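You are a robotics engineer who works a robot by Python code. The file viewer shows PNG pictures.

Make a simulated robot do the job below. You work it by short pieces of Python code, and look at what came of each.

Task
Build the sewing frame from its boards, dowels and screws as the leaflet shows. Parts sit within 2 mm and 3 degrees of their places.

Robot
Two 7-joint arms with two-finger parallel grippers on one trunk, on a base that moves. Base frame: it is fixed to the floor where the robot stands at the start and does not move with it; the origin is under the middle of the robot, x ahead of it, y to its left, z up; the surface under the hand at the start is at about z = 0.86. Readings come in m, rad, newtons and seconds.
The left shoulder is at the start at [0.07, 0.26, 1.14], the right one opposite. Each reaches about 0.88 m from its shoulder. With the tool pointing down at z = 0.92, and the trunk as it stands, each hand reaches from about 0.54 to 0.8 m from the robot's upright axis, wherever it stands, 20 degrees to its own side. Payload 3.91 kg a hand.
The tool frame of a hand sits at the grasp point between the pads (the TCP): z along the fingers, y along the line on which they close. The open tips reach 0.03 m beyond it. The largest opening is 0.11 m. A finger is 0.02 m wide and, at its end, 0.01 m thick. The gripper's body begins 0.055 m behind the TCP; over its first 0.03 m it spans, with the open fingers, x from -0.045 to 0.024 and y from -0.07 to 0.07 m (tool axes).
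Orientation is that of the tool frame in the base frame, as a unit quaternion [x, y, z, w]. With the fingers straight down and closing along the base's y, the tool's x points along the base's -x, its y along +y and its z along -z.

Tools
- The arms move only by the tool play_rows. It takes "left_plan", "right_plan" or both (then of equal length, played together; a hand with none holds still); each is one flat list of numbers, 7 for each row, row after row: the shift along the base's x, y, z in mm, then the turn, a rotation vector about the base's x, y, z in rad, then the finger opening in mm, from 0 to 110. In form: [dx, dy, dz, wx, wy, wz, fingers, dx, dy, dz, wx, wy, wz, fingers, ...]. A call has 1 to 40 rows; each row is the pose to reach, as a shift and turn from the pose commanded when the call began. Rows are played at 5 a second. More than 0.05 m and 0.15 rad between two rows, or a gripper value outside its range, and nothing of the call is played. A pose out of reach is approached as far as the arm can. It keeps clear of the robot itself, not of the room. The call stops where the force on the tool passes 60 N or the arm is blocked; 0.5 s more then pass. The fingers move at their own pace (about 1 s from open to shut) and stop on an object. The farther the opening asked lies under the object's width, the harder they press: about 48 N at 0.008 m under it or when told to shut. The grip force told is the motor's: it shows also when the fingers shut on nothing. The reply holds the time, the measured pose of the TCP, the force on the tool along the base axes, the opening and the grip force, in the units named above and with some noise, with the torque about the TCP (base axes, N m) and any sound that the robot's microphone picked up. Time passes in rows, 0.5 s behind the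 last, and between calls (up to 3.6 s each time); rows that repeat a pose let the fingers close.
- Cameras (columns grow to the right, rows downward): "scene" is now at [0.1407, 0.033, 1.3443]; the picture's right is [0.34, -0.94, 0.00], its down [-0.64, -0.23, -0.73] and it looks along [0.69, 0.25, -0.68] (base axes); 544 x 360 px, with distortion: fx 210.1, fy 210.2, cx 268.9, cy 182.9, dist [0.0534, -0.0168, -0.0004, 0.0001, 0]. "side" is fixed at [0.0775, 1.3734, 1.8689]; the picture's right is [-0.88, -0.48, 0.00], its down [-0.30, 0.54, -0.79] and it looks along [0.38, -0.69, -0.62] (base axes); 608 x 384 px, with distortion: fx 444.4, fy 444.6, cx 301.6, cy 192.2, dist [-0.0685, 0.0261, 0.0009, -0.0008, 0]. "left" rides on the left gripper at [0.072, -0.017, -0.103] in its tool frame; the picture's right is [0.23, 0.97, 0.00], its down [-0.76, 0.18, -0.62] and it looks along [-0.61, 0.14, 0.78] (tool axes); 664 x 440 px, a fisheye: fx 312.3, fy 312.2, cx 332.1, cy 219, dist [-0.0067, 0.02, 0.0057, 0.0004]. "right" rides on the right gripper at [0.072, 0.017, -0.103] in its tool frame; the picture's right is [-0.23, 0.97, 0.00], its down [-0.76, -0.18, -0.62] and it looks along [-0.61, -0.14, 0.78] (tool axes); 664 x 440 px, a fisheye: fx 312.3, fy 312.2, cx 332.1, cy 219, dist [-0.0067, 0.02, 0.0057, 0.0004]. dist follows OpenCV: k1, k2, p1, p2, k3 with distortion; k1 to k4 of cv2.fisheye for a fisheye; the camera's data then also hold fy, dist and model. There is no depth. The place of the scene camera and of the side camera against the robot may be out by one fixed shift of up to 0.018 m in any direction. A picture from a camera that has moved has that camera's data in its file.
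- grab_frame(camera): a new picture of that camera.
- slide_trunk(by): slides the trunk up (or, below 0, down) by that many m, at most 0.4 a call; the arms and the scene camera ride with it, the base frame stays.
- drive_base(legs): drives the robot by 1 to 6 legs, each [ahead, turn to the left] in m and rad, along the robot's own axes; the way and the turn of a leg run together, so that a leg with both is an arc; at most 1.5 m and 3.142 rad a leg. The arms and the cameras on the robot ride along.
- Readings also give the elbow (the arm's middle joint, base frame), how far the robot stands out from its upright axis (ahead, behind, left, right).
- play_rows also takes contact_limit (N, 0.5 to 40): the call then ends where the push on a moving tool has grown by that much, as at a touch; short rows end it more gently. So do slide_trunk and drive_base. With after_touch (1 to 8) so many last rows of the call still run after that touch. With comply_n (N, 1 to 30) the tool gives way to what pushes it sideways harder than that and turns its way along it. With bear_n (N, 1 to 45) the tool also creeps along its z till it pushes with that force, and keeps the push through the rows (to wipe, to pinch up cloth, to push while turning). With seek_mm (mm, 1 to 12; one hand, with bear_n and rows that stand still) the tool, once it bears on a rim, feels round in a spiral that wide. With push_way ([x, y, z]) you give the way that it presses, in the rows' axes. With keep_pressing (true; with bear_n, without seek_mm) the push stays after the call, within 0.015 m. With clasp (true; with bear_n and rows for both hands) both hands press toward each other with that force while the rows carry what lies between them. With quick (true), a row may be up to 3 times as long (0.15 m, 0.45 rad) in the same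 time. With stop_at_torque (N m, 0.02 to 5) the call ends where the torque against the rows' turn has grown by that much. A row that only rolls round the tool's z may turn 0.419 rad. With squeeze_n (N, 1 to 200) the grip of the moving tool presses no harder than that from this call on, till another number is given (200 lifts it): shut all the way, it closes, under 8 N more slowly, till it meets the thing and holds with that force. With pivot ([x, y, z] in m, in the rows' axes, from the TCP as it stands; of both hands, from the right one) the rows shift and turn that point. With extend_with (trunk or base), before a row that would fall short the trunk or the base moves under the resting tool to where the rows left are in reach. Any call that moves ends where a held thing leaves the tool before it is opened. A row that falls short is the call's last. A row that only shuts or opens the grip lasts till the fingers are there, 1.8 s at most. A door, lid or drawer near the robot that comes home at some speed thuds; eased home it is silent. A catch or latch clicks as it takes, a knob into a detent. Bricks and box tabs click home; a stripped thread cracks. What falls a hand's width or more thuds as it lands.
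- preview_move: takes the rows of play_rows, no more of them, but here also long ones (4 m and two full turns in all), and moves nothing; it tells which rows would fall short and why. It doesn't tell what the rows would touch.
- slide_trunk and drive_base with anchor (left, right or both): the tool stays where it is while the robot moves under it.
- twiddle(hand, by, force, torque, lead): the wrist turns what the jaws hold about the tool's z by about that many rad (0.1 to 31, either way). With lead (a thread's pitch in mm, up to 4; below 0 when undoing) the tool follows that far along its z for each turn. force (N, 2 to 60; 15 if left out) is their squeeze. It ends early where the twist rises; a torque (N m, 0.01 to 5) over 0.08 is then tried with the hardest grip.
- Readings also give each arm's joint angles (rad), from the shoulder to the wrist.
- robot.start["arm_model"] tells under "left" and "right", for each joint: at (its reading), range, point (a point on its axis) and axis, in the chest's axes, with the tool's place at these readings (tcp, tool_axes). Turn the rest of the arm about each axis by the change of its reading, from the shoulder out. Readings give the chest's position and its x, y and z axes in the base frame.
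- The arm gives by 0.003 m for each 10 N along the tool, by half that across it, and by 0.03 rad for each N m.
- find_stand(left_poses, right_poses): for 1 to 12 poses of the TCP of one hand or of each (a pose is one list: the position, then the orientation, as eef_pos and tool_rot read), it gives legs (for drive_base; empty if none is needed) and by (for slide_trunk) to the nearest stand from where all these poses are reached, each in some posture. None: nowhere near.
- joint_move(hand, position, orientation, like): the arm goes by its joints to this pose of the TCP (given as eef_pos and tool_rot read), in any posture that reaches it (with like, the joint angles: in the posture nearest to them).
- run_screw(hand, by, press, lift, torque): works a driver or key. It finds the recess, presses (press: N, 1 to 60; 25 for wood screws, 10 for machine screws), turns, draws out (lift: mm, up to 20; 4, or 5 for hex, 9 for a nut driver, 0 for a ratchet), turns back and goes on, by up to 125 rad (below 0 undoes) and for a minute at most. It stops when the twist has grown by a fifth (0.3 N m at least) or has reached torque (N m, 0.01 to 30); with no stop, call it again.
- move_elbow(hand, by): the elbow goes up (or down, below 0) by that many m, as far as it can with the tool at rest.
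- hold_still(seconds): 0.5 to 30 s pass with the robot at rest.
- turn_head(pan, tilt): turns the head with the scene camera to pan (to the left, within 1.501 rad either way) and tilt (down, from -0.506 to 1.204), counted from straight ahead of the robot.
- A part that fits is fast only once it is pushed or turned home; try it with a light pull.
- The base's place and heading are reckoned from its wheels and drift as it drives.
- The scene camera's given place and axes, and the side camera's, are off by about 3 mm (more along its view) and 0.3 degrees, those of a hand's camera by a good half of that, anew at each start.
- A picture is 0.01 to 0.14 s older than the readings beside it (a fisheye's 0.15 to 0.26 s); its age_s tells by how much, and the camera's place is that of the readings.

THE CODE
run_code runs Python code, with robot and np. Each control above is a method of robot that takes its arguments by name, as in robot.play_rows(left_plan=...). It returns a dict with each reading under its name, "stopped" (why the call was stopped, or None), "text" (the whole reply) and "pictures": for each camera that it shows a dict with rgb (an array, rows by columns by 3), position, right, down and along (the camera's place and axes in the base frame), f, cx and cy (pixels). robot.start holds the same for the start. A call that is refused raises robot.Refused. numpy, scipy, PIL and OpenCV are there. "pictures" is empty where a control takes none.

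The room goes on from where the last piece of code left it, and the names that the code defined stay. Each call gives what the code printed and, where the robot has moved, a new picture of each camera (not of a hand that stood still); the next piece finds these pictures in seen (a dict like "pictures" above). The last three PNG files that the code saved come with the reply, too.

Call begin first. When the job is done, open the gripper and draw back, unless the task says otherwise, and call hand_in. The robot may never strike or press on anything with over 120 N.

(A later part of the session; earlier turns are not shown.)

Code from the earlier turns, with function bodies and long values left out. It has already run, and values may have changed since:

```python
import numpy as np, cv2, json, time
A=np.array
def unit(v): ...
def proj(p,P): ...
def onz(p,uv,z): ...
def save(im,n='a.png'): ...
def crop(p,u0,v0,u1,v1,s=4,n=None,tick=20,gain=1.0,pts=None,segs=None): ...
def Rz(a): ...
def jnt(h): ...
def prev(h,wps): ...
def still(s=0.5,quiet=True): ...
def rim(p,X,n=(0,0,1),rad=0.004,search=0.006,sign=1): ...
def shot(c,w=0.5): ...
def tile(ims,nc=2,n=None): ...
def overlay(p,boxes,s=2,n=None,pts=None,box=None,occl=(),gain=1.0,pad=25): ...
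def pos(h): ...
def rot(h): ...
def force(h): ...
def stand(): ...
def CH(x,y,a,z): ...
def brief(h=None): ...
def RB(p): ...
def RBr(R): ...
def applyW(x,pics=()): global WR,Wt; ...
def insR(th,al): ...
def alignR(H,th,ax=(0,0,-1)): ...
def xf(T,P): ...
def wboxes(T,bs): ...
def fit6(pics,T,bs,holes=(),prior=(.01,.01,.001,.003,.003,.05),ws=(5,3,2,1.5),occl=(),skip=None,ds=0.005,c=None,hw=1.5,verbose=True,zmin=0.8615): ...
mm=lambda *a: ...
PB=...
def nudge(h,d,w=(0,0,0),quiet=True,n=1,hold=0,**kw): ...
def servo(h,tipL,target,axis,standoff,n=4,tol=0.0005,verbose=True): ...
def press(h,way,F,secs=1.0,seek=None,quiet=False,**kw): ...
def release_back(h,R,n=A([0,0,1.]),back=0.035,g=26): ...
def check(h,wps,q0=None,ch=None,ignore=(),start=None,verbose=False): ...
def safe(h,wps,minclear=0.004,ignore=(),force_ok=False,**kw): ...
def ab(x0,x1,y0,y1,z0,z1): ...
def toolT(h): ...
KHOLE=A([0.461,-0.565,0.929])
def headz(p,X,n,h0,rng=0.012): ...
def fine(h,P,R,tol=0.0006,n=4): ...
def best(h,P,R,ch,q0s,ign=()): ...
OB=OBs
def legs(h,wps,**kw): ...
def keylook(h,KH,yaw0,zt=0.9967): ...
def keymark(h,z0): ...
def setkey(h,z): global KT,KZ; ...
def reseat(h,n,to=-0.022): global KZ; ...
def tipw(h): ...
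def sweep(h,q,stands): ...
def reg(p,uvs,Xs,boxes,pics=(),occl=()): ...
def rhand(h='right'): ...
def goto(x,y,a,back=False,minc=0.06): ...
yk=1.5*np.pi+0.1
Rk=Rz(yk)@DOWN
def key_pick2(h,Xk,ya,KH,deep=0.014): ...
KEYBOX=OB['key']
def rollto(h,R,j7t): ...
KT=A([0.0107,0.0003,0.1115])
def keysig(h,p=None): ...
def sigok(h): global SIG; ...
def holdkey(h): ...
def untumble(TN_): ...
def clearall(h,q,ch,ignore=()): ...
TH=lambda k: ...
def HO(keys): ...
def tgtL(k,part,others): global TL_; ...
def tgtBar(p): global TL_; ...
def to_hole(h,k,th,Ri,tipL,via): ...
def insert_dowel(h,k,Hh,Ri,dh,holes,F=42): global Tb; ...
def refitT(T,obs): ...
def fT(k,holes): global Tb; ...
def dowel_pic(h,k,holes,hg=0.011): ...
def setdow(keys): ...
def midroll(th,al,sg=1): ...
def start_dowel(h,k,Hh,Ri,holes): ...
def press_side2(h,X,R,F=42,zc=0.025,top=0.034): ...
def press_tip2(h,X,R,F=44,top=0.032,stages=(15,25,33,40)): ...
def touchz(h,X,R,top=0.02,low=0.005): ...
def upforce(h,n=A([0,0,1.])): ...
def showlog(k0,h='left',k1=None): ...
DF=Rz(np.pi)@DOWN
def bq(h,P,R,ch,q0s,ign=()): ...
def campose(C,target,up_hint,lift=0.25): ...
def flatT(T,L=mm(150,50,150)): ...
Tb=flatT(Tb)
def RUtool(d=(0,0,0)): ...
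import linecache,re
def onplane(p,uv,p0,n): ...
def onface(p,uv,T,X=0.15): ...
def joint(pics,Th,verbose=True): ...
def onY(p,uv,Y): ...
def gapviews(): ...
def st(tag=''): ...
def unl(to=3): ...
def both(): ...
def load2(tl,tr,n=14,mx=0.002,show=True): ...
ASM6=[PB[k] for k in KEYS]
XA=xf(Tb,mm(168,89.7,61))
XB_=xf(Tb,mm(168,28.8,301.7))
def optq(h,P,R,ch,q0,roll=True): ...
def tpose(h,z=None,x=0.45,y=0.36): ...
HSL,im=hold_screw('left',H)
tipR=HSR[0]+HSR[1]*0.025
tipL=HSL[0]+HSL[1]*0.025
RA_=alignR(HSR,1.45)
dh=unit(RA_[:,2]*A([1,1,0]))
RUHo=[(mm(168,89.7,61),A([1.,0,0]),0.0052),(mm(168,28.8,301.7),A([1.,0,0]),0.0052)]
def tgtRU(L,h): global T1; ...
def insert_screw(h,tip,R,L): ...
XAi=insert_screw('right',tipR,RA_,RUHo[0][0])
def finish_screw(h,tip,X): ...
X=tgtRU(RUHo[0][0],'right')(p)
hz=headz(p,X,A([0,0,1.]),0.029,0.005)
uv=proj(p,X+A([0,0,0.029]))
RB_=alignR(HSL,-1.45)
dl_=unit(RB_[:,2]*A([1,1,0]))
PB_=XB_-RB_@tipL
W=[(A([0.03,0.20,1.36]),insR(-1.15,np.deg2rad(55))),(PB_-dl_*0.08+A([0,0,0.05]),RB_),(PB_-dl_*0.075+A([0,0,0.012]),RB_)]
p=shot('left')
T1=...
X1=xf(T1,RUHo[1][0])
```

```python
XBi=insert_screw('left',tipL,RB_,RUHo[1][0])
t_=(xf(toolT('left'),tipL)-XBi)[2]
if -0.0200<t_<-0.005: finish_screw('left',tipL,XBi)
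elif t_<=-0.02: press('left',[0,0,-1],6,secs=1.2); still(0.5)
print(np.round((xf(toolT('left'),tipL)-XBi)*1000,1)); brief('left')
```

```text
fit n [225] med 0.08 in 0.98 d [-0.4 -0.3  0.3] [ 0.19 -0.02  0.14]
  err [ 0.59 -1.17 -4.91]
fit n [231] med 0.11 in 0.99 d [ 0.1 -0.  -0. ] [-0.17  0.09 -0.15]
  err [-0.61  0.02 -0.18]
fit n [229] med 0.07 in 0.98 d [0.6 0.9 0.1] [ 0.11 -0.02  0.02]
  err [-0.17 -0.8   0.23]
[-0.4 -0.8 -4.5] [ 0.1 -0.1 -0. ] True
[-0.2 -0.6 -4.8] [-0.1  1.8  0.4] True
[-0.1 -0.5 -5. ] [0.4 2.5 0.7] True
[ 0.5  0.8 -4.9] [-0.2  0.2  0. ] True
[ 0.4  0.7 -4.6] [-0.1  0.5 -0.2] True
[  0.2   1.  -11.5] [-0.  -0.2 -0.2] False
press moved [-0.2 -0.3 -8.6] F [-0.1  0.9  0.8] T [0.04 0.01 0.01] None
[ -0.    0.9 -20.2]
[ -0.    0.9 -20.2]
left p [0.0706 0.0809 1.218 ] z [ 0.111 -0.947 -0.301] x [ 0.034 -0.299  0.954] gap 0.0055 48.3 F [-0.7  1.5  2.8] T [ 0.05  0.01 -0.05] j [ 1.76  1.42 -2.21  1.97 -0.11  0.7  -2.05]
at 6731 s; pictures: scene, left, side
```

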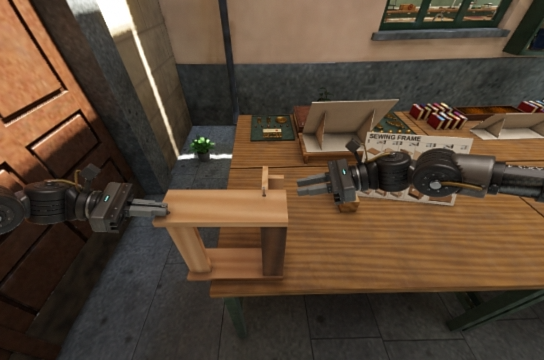

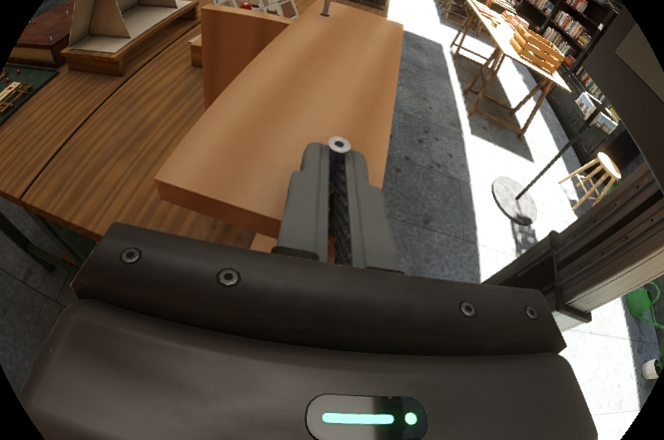

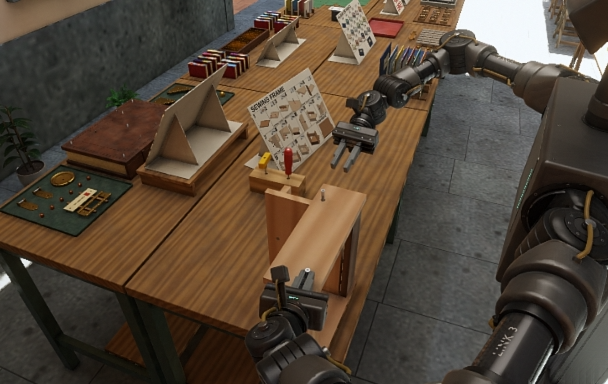

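```python
press('left',[0,0,-1],6,secs=1.2); still(0.5); print(np.round((xf(toolT('left'),tipL)-XBi)*1000,1))
release_back('left',rot('left'),back=0.04,g=24)
p=shot('left'); X=tgtRU(RUHo[1][0],'left')(p); hz=headz(p,X,A([0,0,1.]),0.029,0.005); print(hz); uv=proj(p,X+A([0,0,0.029]))
crop(p,uv[0]-40,uv[1]-30,uv[0]+40,uv[1]+70,7,'a.png',pts=[uv,proj(p,X)]);
OB['screw']=[ab(X_[0]-0.006,X_[0]+0.006,X_[1]-0.006,X_[1]+0.006,1.194,1.225) for X_ in (XA,XB_)]
print(KHOLE,yk,Rk,KEYBOX)
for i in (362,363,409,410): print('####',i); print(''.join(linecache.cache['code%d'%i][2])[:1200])
```

```text
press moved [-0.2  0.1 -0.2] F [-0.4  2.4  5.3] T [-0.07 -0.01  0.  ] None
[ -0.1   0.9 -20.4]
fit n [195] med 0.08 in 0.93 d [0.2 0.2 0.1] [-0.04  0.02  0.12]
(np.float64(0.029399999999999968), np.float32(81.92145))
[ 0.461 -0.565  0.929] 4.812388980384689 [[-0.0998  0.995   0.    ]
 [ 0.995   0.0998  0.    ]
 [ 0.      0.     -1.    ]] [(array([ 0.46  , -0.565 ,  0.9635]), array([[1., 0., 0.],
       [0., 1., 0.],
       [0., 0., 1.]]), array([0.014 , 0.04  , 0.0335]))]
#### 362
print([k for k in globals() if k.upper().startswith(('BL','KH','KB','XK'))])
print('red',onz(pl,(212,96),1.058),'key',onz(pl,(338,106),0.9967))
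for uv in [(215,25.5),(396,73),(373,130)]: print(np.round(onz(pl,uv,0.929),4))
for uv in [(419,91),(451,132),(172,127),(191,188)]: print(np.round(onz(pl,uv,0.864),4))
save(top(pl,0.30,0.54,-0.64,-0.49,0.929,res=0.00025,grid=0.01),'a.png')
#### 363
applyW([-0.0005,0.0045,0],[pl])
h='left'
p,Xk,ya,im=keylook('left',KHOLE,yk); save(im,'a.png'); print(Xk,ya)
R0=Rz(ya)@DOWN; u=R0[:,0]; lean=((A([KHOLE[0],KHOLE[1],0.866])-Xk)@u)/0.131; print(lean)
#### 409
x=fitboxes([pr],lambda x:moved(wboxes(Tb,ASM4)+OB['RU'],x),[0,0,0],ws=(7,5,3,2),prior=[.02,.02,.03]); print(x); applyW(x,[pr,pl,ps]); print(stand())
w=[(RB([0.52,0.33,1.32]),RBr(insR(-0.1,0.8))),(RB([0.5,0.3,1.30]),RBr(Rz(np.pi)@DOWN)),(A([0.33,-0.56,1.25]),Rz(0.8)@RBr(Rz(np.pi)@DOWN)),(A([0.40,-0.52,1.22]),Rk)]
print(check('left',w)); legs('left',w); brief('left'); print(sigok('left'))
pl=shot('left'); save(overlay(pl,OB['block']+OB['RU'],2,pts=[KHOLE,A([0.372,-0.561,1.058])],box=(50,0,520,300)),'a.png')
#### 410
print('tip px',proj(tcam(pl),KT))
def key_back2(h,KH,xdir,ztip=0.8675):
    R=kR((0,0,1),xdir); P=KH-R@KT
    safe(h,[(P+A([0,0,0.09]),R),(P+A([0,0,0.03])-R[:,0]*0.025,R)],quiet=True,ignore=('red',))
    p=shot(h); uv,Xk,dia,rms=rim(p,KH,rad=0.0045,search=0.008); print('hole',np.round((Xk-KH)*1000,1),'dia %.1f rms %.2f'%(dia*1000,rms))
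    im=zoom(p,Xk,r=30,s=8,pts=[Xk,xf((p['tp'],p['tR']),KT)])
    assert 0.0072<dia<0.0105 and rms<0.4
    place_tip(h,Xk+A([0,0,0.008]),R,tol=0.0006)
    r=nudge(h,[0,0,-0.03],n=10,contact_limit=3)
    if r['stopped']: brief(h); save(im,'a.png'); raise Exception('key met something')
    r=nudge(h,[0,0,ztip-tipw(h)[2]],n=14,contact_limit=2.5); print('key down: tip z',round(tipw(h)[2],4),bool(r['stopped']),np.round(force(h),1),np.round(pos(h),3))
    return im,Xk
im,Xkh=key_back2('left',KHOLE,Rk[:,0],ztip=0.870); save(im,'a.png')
at 6737 s; pictures: scene, left, side, a.png
```

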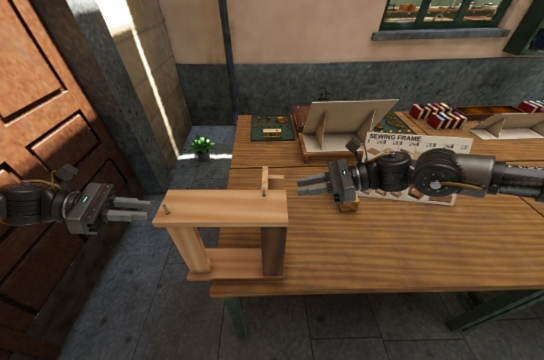

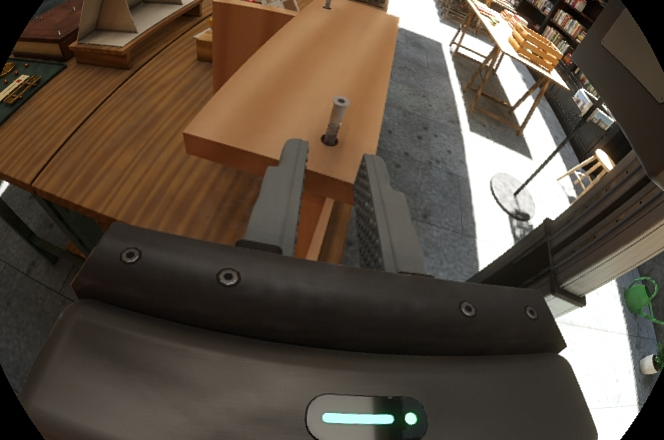

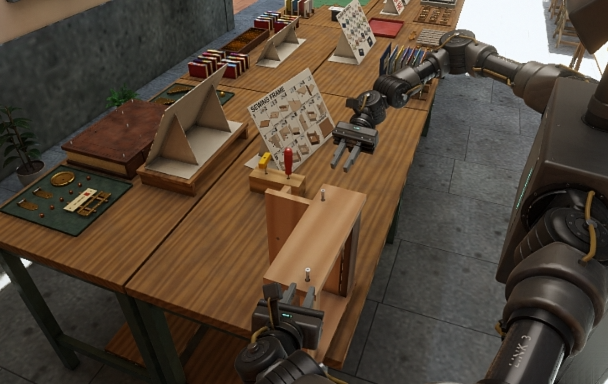

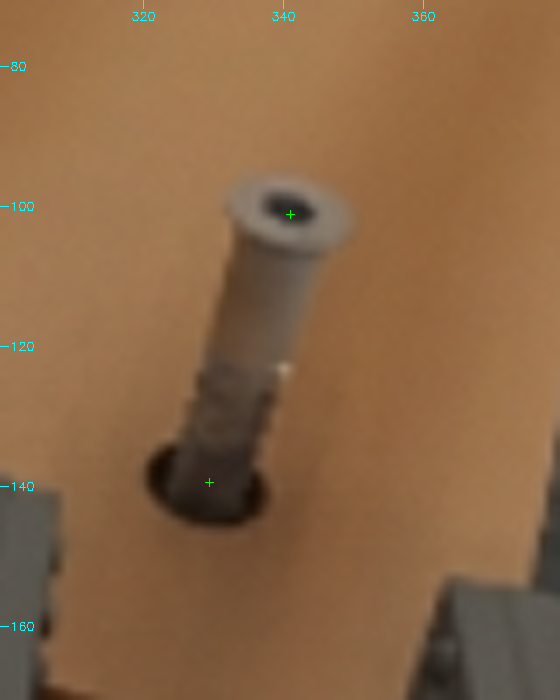

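```python
nudge('left',-dl_*0.04+A([0,0,0.03]),n=4)
Pl,Rl_=tpose('left',z=1.36,x=0.50,y=0.36); W=[(A([0.05,0.20,1.35]),insR(-1.0,np.deg2rad(55))),(Pl,Rl_)]; print(check('left',W)); legs('left',W,g=50)
Pr,Rr_=tpose('right',z=1.33); W=[(A([0.06,-0.45,1.33]),insR(1.1,np.deg2rad(55))),(Pr,Rr_)]; print(check('right',W)); legs('right',W,g=30)
s=stand(); SK=(s[0]+0.235*np.cos(-0.9),s[1]+0.235*np.sin(-0.9),-0.9,s[3]); print(SK)
route=[(s[0],s[1],a,s[3]) for a in np.linspace(s[2],-0.9,8)]+[(s[0]+t*np.cos(-0.9),s[1]+t*np.sin(-0.9),-0.9,s[3]) for t in np.linspace(0,0.26,8)]
print(sweep('left',A(jnt('left')),route),sweep('right',A(jnt('right')),route))
ch=CH(*SK)
for dz in (0.054,0.13,0.25): print(best('left',KHOLE+A([0,0,dz]),Rk,ch,[A(jnt('left'))],('key','red','block')))
```

```text
{'clear': 0.156, 'part': 'body', 'what': 'RU', 'err': 0.0, 'elbow': 1.409, 'q': array([ 2.37,  0.72, -2.16,  1.76, -1.46,  0.56, -0.67]), 'tight': [(5, 0.01)]}
{'clear': 0.137, 'part': 'body', 'what': 'RU', 'err': 0.0, 'elbow': 1.428, 'q': array([ 2.41,  0.82, -2.19,  2.03, -1.37,  0.5 , -0.49]), 'tight': []}
(np.float64(-0.2698049498063732), np.float64(-0.37051715794595397), -0.9, np.float64(1.4173999999999993))
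(0.14, 'upper', 'RU', array([-0.25, -0.39, -0.9 ,  1.42])) (0.347, 'body', 'RU', array([-0.42, -0.19, -0.13,  1.42]))
[ 1.45  0.59 -2.14  0.9  -0.99  0.29  1.42] e0.000 m0.43 elb 1.36 cl 0.039 body leaflet
[ 1.62  0.66 -2.14  1.07 -1.1   0.28  1.46] e0.000 m0.36 elb 1.42 cl 0.064 body leaflet
[ 1.86  0.68 -2.15  1.16 -1.29  0.36  1.46] e0.000 m0.17 elb 1.49 cl 0.124 body leaflet
at 6748 s; pictures: scene, right, left, side
```

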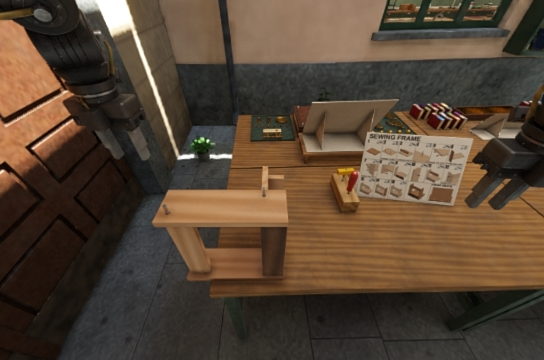

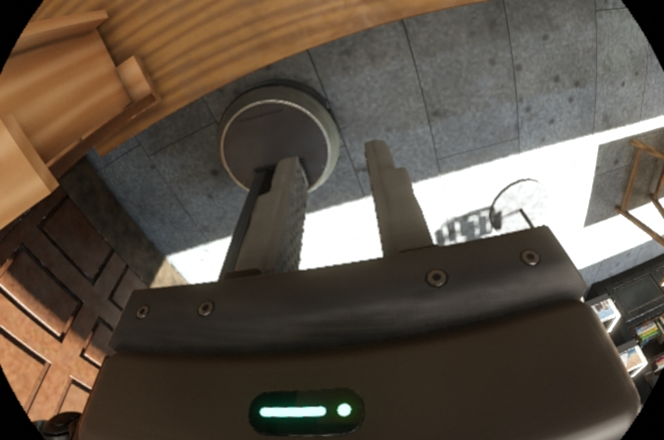

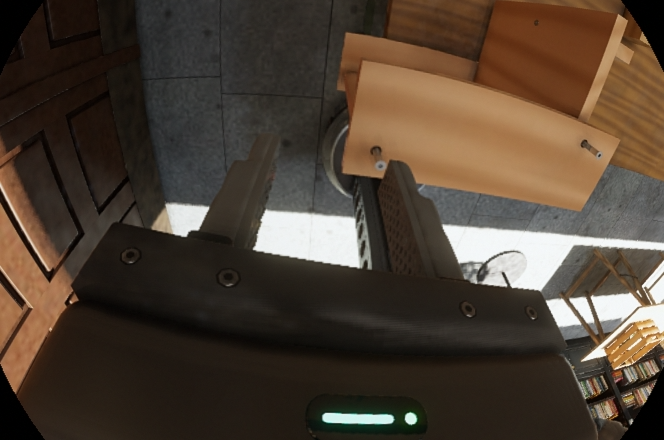

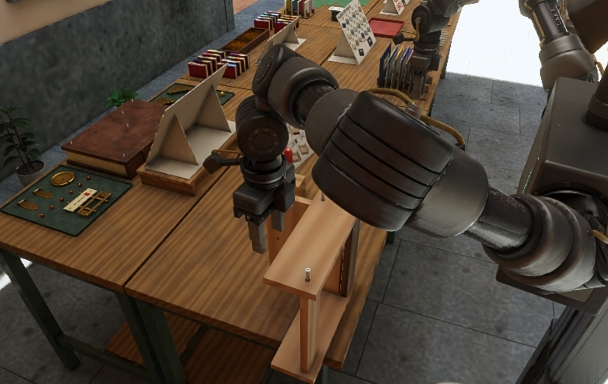

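```python
S3=stand().copy()
goto(-0.275,-0.445,-0.8,minc=0.07)
W=[(A([0.33,-0.52,1.27]),Rz(0.8)@RBr(DF)),(A([0.40,-0.52,1.22]),Rk)]; print(check('left',W)); legs('left',W,g=70)
p=shot('left'); save(overlay(p,OB['block']+OB['table']+wboxes(Tb,ASM6),2,pts=[KHOLE+A([0,0,0.0677]),A([0.372,-0.561,1.058])],box=(0,0,664,300)),'a.png')
```

```text
[[0.0, -0.94], [0.29, 0.0], [0.0, 0.27]] ((0.155, 'upper', 'RU', array([-0.28, -0.44, -0.8 ,  1.42])), (0.347, 'body', 'RU', array([-0.42, -0.19, -0.13,  1.42])))
stand [-0.2829 -0.4473 -0.8276  1.4187] None
{'clear': 0.16, 'part': 'upper', 'what': 'RU', 'err': 0.0, 'elbow': 1.53, 'q': array([ 2.1 ,  0.91, -2.22,  1.66, -1.33,  0.3 ,  1.61]), 'tight': []}
at 6760 s; pictures: scene, right, left, side, a.png
```

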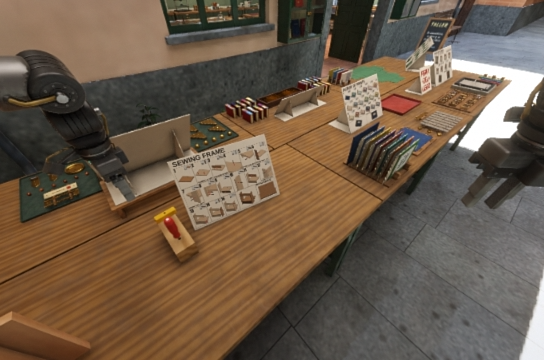

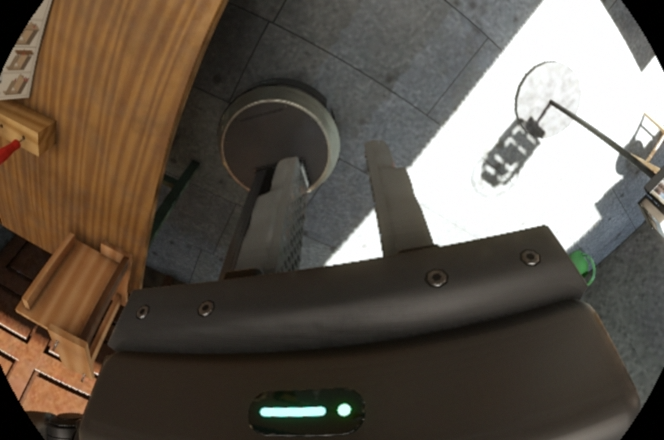

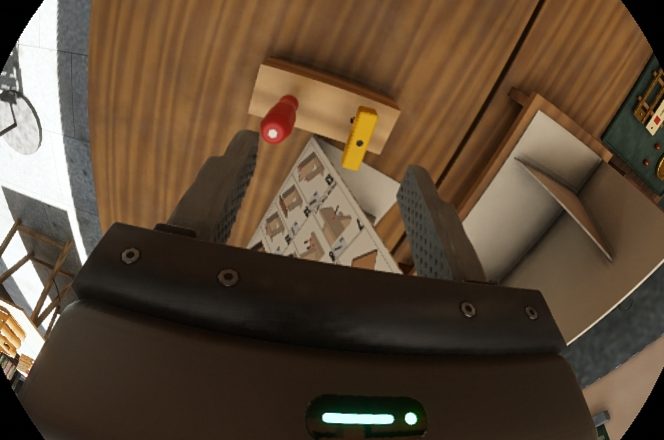

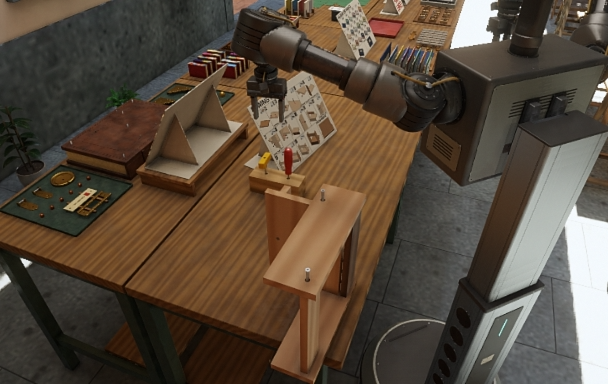

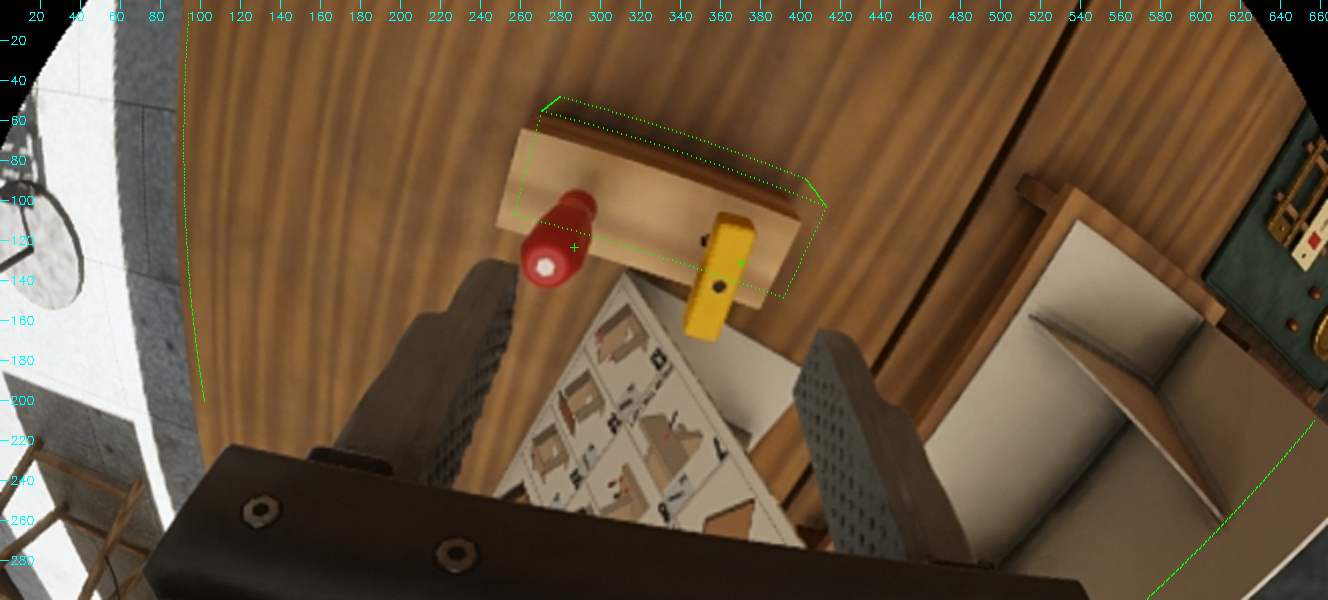

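```python
e1=onz(p,(272.5,133.5),1.058)-A([0.372,-0.561,1.058]); e2=onz(p,(359.5,143),0.9967)-A([0.461,-0.565,0.9967]); print(e1,e2)
for uv in [(260.5,64),(400,110),(380,154),(248,113)]: print(np.round(onz(p,uv,0.929),4))
e=(e1+e2)/2; applyW([e[0],e[1],0],[p]); print(stand())
p,Xk,ya,im=keylook('left',KHOLE,yk); save(im,'a.png'); print(Xk,ya)
m=rim(p,KHOLE,rad=0.005,search=0.008); print('hole',m)
```

```text
[-0.0101 -0.0136  0.    ] [-0.006  -0.0183  0.    ]
[ 0.3148 -0.5449  0.929 ]
[ 0.5035 -0.5464  0.929 ]
[ 0.5043 -0.6165  0.929 ]
[ 0.3142 -0.6146  0.929 ]
[-0.2734 -0.4332 -0.8276  1.4195]
n [54] med 0.72 in 0.49
key top [ 1.2 -3.1 67.7] dia 7.8 yaw -0.038
[ 0.4622 -0.5681  0.9967] 4.7745434872489625
hole (array([320.7178, 112.0327]), array([ 0.4523, -0.5625,  0.929 ]), np.float64(0.010162853835980014), 0.7390682940987242)
at 6762 s; pictures: scene, left, side, a.png
```

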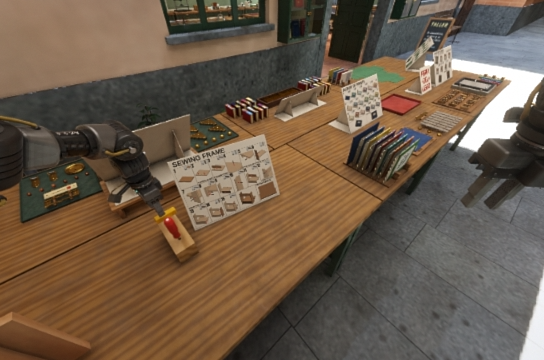

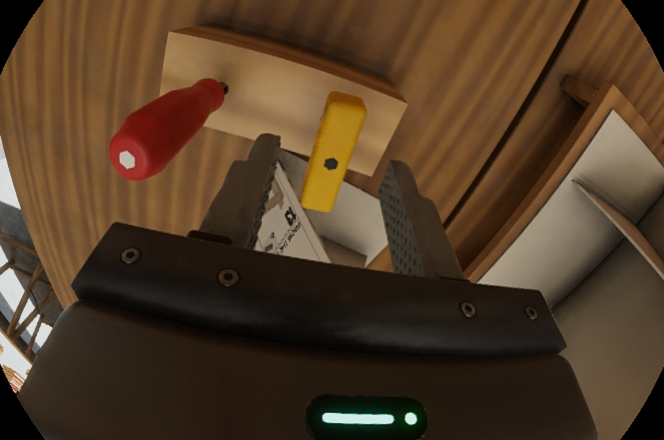

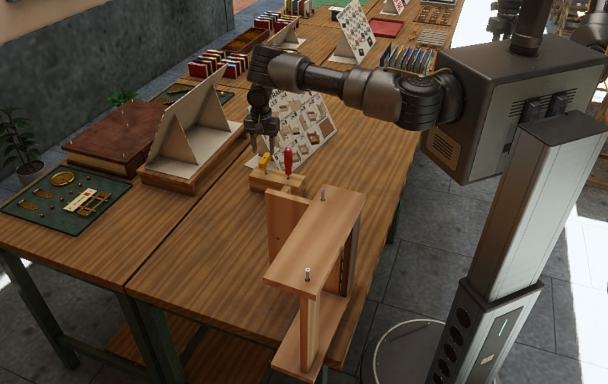

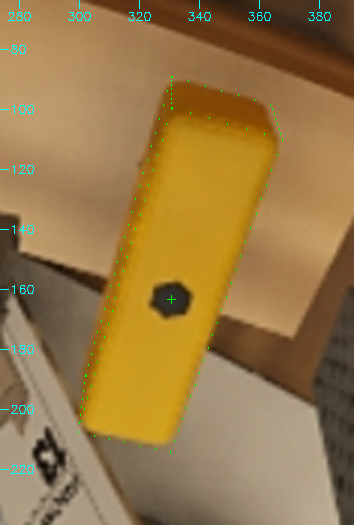

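```python
KH2=A([0.4592,-0.565,0.929]); KR=np.eye(3)
p,m=key_pick2('left',Xk,ya,KH2)
z=keymark('left',-0.014); setkey('left',z); print(KT)
save(crop(p,240,90,440,290,4,pts=[m[0]]),'a.png'); brief('left')
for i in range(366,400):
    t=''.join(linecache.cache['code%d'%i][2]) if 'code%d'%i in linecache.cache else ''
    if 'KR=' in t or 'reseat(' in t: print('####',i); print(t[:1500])
```

```text
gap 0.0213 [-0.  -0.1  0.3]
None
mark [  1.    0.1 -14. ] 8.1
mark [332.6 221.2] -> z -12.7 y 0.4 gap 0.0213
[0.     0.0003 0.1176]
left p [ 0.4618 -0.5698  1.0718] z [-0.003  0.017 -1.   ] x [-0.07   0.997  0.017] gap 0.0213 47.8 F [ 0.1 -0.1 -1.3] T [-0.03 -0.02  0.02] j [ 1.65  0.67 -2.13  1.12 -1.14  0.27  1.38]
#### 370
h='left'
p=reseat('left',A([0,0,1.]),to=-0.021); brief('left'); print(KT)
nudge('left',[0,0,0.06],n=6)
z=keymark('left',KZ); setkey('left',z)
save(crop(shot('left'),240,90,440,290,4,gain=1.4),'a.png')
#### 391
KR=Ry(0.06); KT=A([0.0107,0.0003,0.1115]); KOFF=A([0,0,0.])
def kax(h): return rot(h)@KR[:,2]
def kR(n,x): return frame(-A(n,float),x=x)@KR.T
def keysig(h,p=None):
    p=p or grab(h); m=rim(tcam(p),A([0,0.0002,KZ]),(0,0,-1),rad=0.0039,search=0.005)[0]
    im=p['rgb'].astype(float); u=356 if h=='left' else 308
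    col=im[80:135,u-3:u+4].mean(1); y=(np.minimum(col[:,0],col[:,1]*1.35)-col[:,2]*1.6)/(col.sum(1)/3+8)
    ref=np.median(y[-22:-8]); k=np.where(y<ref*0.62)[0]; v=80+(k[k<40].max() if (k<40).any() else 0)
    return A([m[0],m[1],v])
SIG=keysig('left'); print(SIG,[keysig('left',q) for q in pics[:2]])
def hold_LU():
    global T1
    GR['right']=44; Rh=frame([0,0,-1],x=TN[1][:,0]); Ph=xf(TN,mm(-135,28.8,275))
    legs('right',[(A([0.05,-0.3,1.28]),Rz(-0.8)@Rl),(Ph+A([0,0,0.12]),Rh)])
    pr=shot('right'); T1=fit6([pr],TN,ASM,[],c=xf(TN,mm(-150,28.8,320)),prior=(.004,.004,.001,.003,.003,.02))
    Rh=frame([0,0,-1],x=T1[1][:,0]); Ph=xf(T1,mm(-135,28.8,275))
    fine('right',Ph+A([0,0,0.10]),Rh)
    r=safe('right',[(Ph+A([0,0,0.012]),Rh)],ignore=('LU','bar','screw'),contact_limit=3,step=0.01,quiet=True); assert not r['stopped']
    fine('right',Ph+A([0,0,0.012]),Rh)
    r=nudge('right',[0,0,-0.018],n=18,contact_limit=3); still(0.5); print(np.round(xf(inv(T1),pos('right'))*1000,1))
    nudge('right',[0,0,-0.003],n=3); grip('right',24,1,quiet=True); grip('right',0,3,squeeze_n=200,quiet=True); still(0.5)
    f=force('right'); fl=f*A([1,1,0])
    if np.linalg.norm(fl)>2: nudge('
at 6773 s; pictures: scene, left, side, a.png
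```

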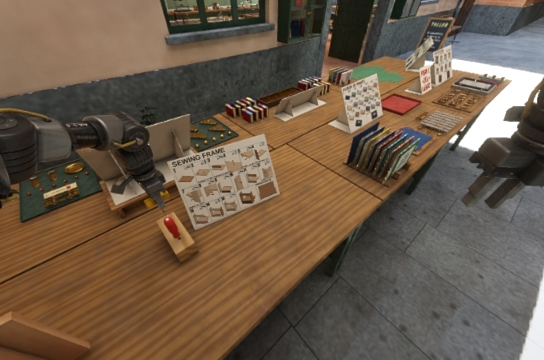

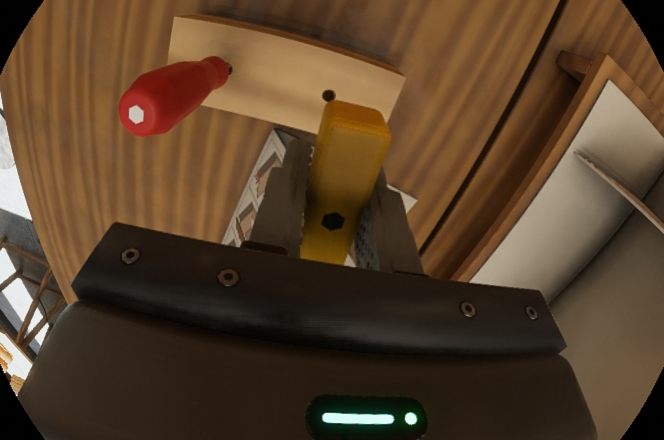

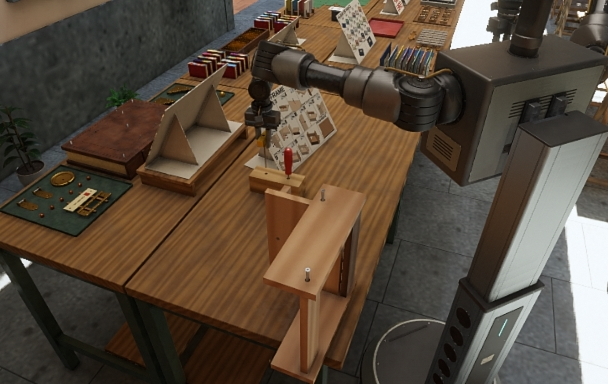

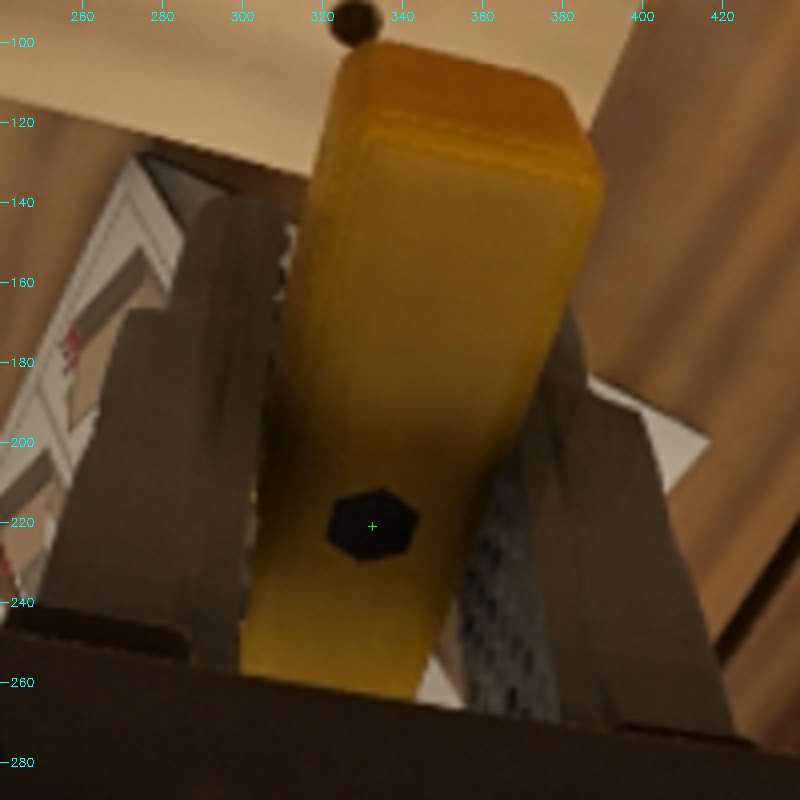

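```python
h='left'; holdkey(h); SIG=keysig(h); print(SIG)
Pl=RB([0.50,0.22,1.385]); W=[(A([0.44,-0.55,1.24]),Rk),(A([0.33,-0.56,1.33]),Rz(0.8)@RBr(DF)),(Pl,RBr(DF))]
print(check(h,W),prev(h,W)); legs(h,W); brief(h); print(sigok(h))
goto(-0.425,-0.20,-0.13,back=True,minc=0.03)
p=shot('left'); print(sigok(h)); save(overlay(p,wboxes(Tb,ASM6)+OB['table'],2,box=(0,0,664,300),pts=[XA+A([0,0,0.03]),XB_+A([0,0,0.03])]),'a.png')
```

```text
[332.6061 221.2106 104.    ]
{'clear': 0.049, 'part': 'held', 'what': 'block', 'err': 0.0, 'elbow': 1.441, 'q': array([ 2.33,  0.46, -1.99,  1.78, -1.39,  0.65, -0.33]), 'tight': [(5, 0.01)]} every row is in reach
left p [ 0.2245 -0.6523  1.3846] z [-0.004  0.002 -1.   ] x [ 0.675 -0.738 -0.004] gap 0.0212 47.6 F [ 0.4 -1.1 -0.7] T [0.01 0.02 0.01] j [ 2.41  0.44 -2.13  1.8  -1.25  0.69 -0.3 ]
True
[[0.0, -0.17], [-0.28, 0.0], [0.0, 0.87]] ((0.042, 'held', 'screw', array([-0.42, -0.2 , -0.42,  1.42])), (0.357, 'body', 'RU', array([-0.42, -0.2 , -0.13,  1.42])))
stand [-0.4227 -0.1966 -0.1233  1.4195] None
  KEY SHIFTED [331.6 216.4 102. ] [332.6 221.2 104. ]
False
at 6786 s; pictures: scene, right, left, side, a.png
```

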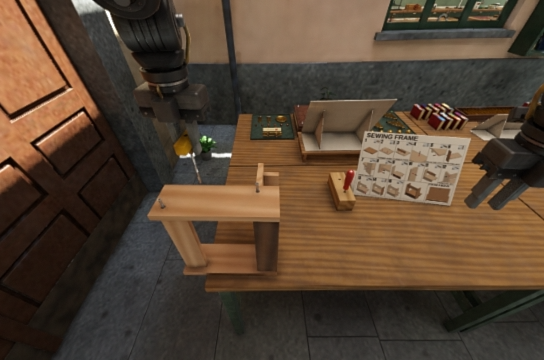

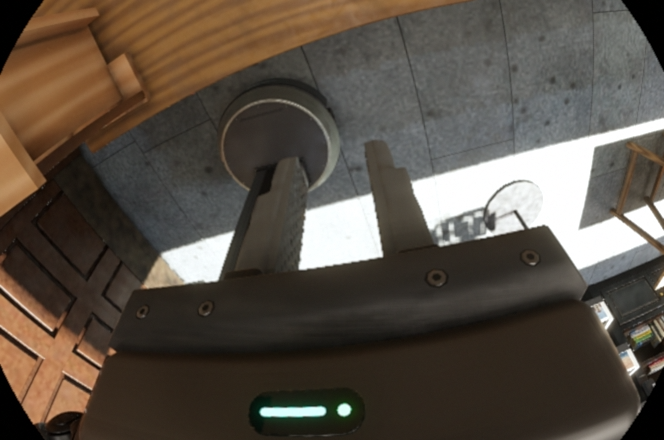

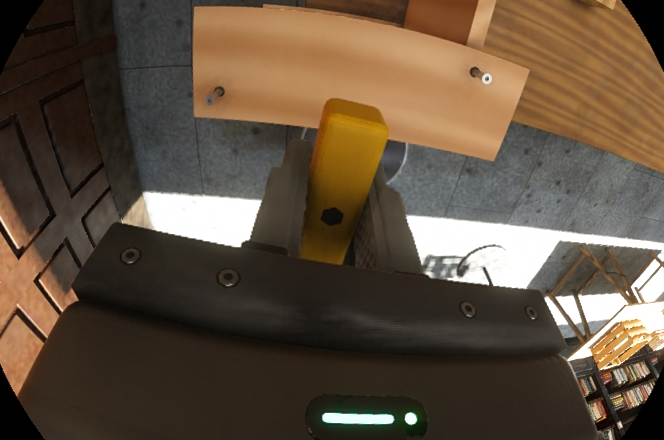

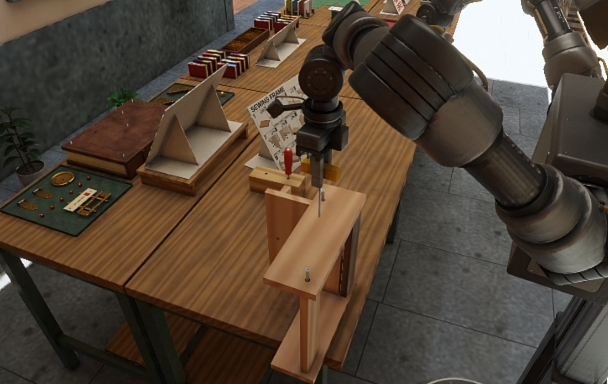

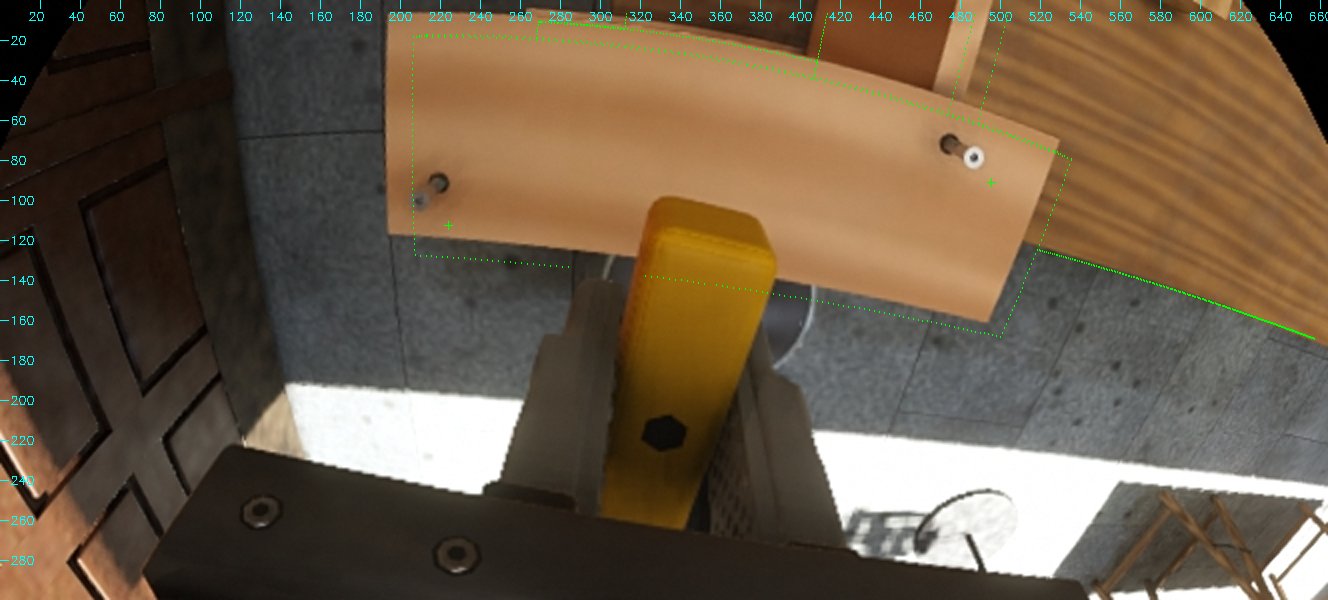

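```python
def keyocc(h='left'): return rhand(h)+[(pos(h)+rot(h)@A([0,0,KZ+0.012]),rot(h),A([0.042,0.014,0.016]))]
reg(p,[(193.5,116.5),(494.5,160),(529,70),(194,5)],[xf(Tb,mm(168,0,330)),xf(Tb,mm(168,0,0)),xf(Tb,mm(168,112,0)),xf(Tb,mm(168,112,330))],wboxes(Tb,[PB['RU'],PB['base']]),occl=keyocc())
z=keymark('left',-0.010); setkey('left',z); holdkey('left')
for (x,y,yw) in [(0.27,-0.045,0.0),(0.27,-0.045,np.pi/2),(0.26,-0.03,np.pi/2)]:
    Rr_=Rz(yw)@DF; W=[(A([x,y,1.33]),Rr_),(A([x,y,0.86+KT[2]+0.012]),Rr_)]; print(x,y,yw,check('left',W),prev('left',W)[:60])
```

```text
coarse [10.  12.4  0. ] -0.74
n [202] med 0.21 in 0.90
[-0.0004 -0.0005 -0.0003]
stand [-0.4309 -0.2162 -0.1105  1.4188]
mark [331.6 216.4] -> z -10.0 y 0.0 gap 0.0212
0.27 -0.045 0.0 {'clear': -0.015, 'part': 'forearm', 'what': 'RU', 'err': 0.0, 'elbow': 1.351, 'q': array([ 1.45,  0.07, -2.44,  0.59, -0.88,  0.61, -0.66]), 'tight': [(3, 0.01)]} every row is in reach
0.27 -0.045 1.5707963267948966 {'clear': -0.02, 'part': 'forearm', 'what': 'RU', 'err': 0.0, 'elbow': 1.335, 'q': array([ 1.4 ,  0.05, -2.32,  0.45, -1.02,  0.57,  0.74]), 'tight': [(3, 0.07), (5, 0.02)]} every row is in reach
0.26 -0.03 1.5707963267948966 {'clear': -0.018, 'part': 'forearm', 'what': 'RU', 'err': 0.0, 'elbow': 1.353, 'q': array([ 1.45,  0.15, -2.26,  0.66, -1.  ,  0.45,  0.79]), 'tight': [(5, 0.02)]} every row is in reach
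at 6786 s; pictures: scene, side
```

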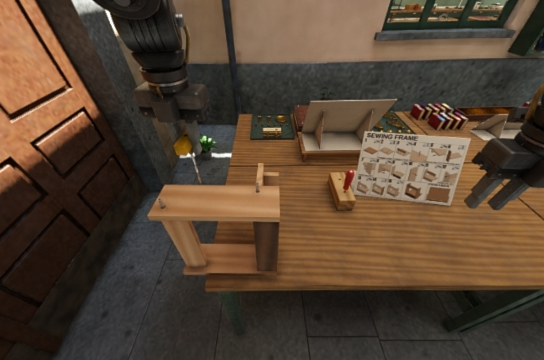

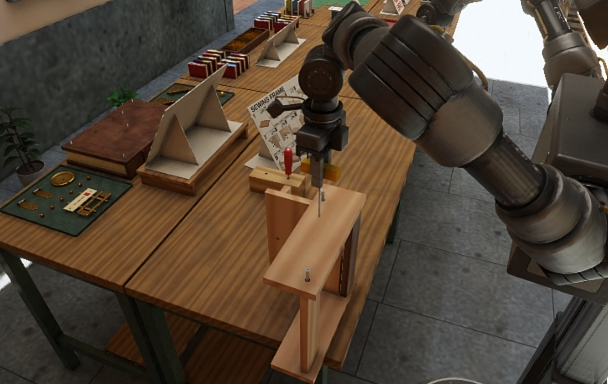

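```python
h='left'; nz=A([0,0,1.])
Xr=xf(Tb,mm(168,56,150)); R=DF
safe(h,[(Xr+nz*0.012-R@KT,R)],quiet=True,step=0.015); fine(h,Xr+nz*0.012-R@KT,R,n=2)
r=nudge(h,[0,0,-0.02],n=16,contact_limit=2.5); print(bool(r['stopped']),np.round((tipw(h)-Xr)*1000,1))
assert r['stopped']
p=reseat(h,nz,to=-0.021); brief(h); print(KT,np.round((tipw(h)-Xr)*1000,1))
nudge(h,[0,0,0.003],n=4); nudge(h,[0,0,0.05],n=6)
z=keymark(h,KZ); setkey(h,z); holdkey(h); SIG=keysig(h); print(SIG)
save(crop(shot(h),240,90,440,290,4,gain=1.4),'a.png')
```

```text
True [ 0.7 -0.9  0.9]
reseat False [ 0.1  1.9 10.5]
mark [331.7 235.5] [  0.    0.  -20.7]
left p [ 0.0931 -0.0976  1.3055] z [-0.006  0.    -1.   ] x [ 1.     0.001 -0.006] gap 0.0207 43.2 F [-0.9 -0.6  2.8] T [-0.06  0.1  -0.01] j [ 2.21  0.36 -2.07  1.83 -1.18  0.52 -0.05]
[0.     0.0003 0.1096] [-1.8  0.9  2. ]
mark [331.7 235.4] -> z -20.6 y 0.0 gap 0.0207
[331.7286 235.434  110.    ]
at 6801 s; pictures: scene, left, side, a.png
```

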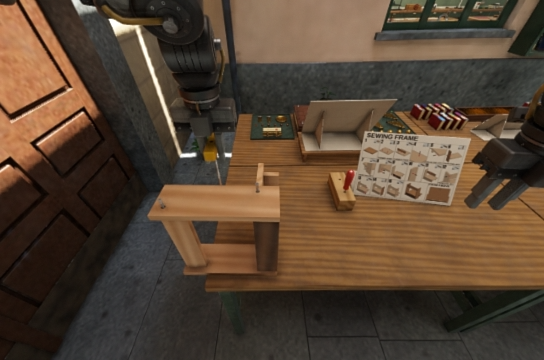

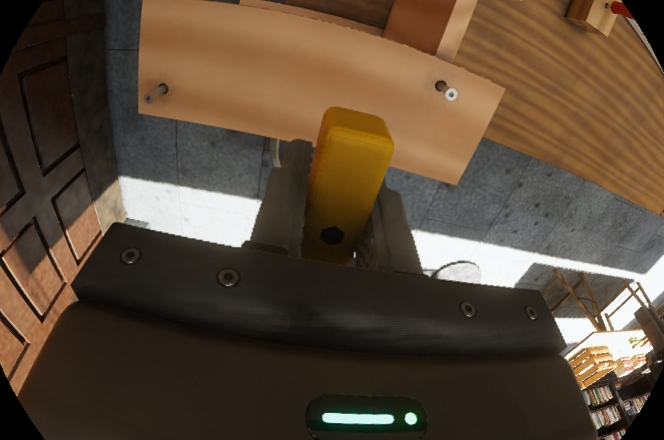

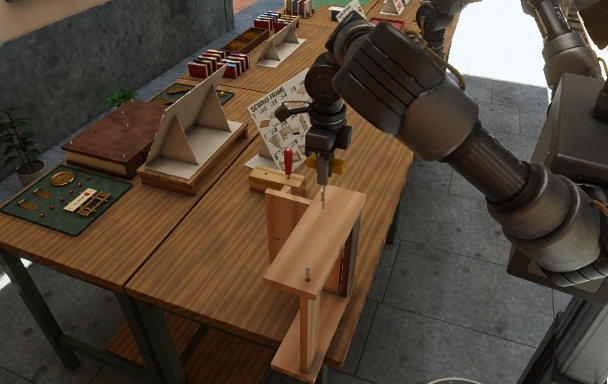

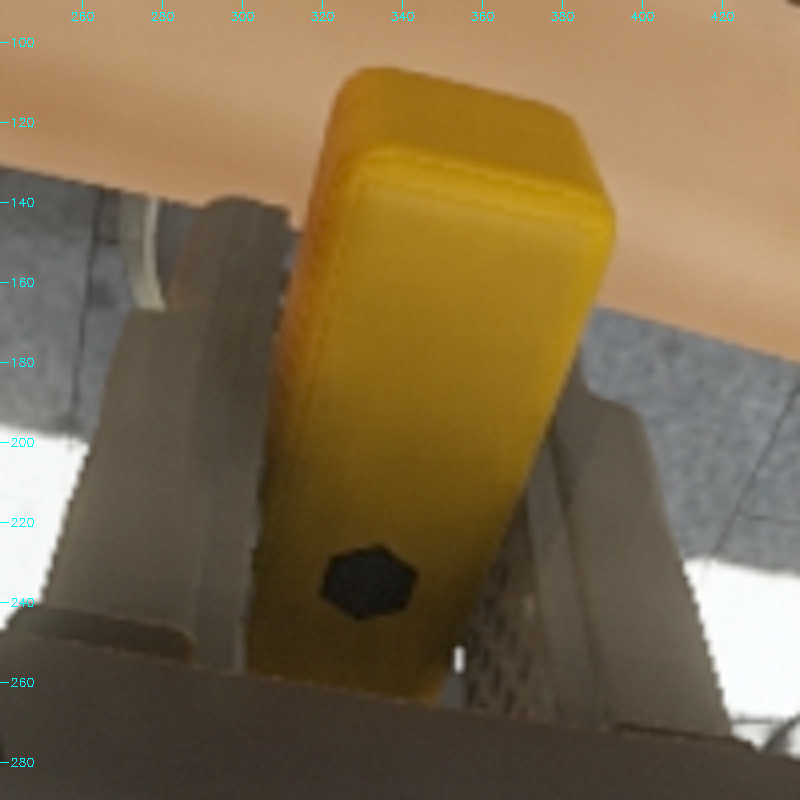

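```python
Xc=A([0.075,-0.195,1.25]); Rv=insR(1.5,np.deg2rad(10)); Pv=A([0.07,-0.265,1.262])
W=[(A([0.05,-0.45,1.33]),insR(1.1,np.deg2rad(55))),(Pv+A([0,-0.06,0.01]),Rv),(Pv,Rv)]; print(check('right',W),prev('right',W)); legs('right',W,g=90)
safe('left',[(Xc-DF@KT,DF)],quiet=True)
obs=[]; ims=[]
for a,j in ((np.pi/2,1.6),(0,0),(-np.pi/2,-1.5),(-np.pi*0.78,-2.3)):
    R=Rz(a)@DF; rollto('left',R,j); fine('left',Xc-R@KT,R,n=2); q=shot('right'); Tt=toolT('left'); obs.append((q,Tt)); 
    uv=proj(q,xf(Tt,KT)); ims.append(crop(q,uv[0]-18,uv[1]-70,uv[0]+18,uv[1]+12,8,pts=[uv,proj(q,xf(Tt,KT-A([0,0,0.035])))],gain=1.3,tick=10)); print(np.round(uv,1),np.round(jnt('left'),2))
tile(ims,4,'a.png');
```

```text
{'clear': 0.085, 'part': 'body', 'what': 'RU', 'err': 0.0, 'elbow': 1.392, 'q': array([ 1.52,  0.61, -1.89,  1.86,  0.09,  0.34, -1.79]), 'tight': []} every row is in reach
[337.4 132. ] [ 2.28  0.14 -1.96  1.67 -1.22  0.66  1.62]
[333.8 134.6] [ 2.39  0.1  -2.16  1.71 -0.96  0.74  0.13]
[333.4 133.3] [ 2.43  0.07 -2.24  1.72 -0.86  0.76 -1.39]
[332.4 133.5] [ 2.45  0.07 -2.26  1.73 -0.82  0.77 -2.26]
at 6826 s; pictures: scene, right, left, side, a.png
```

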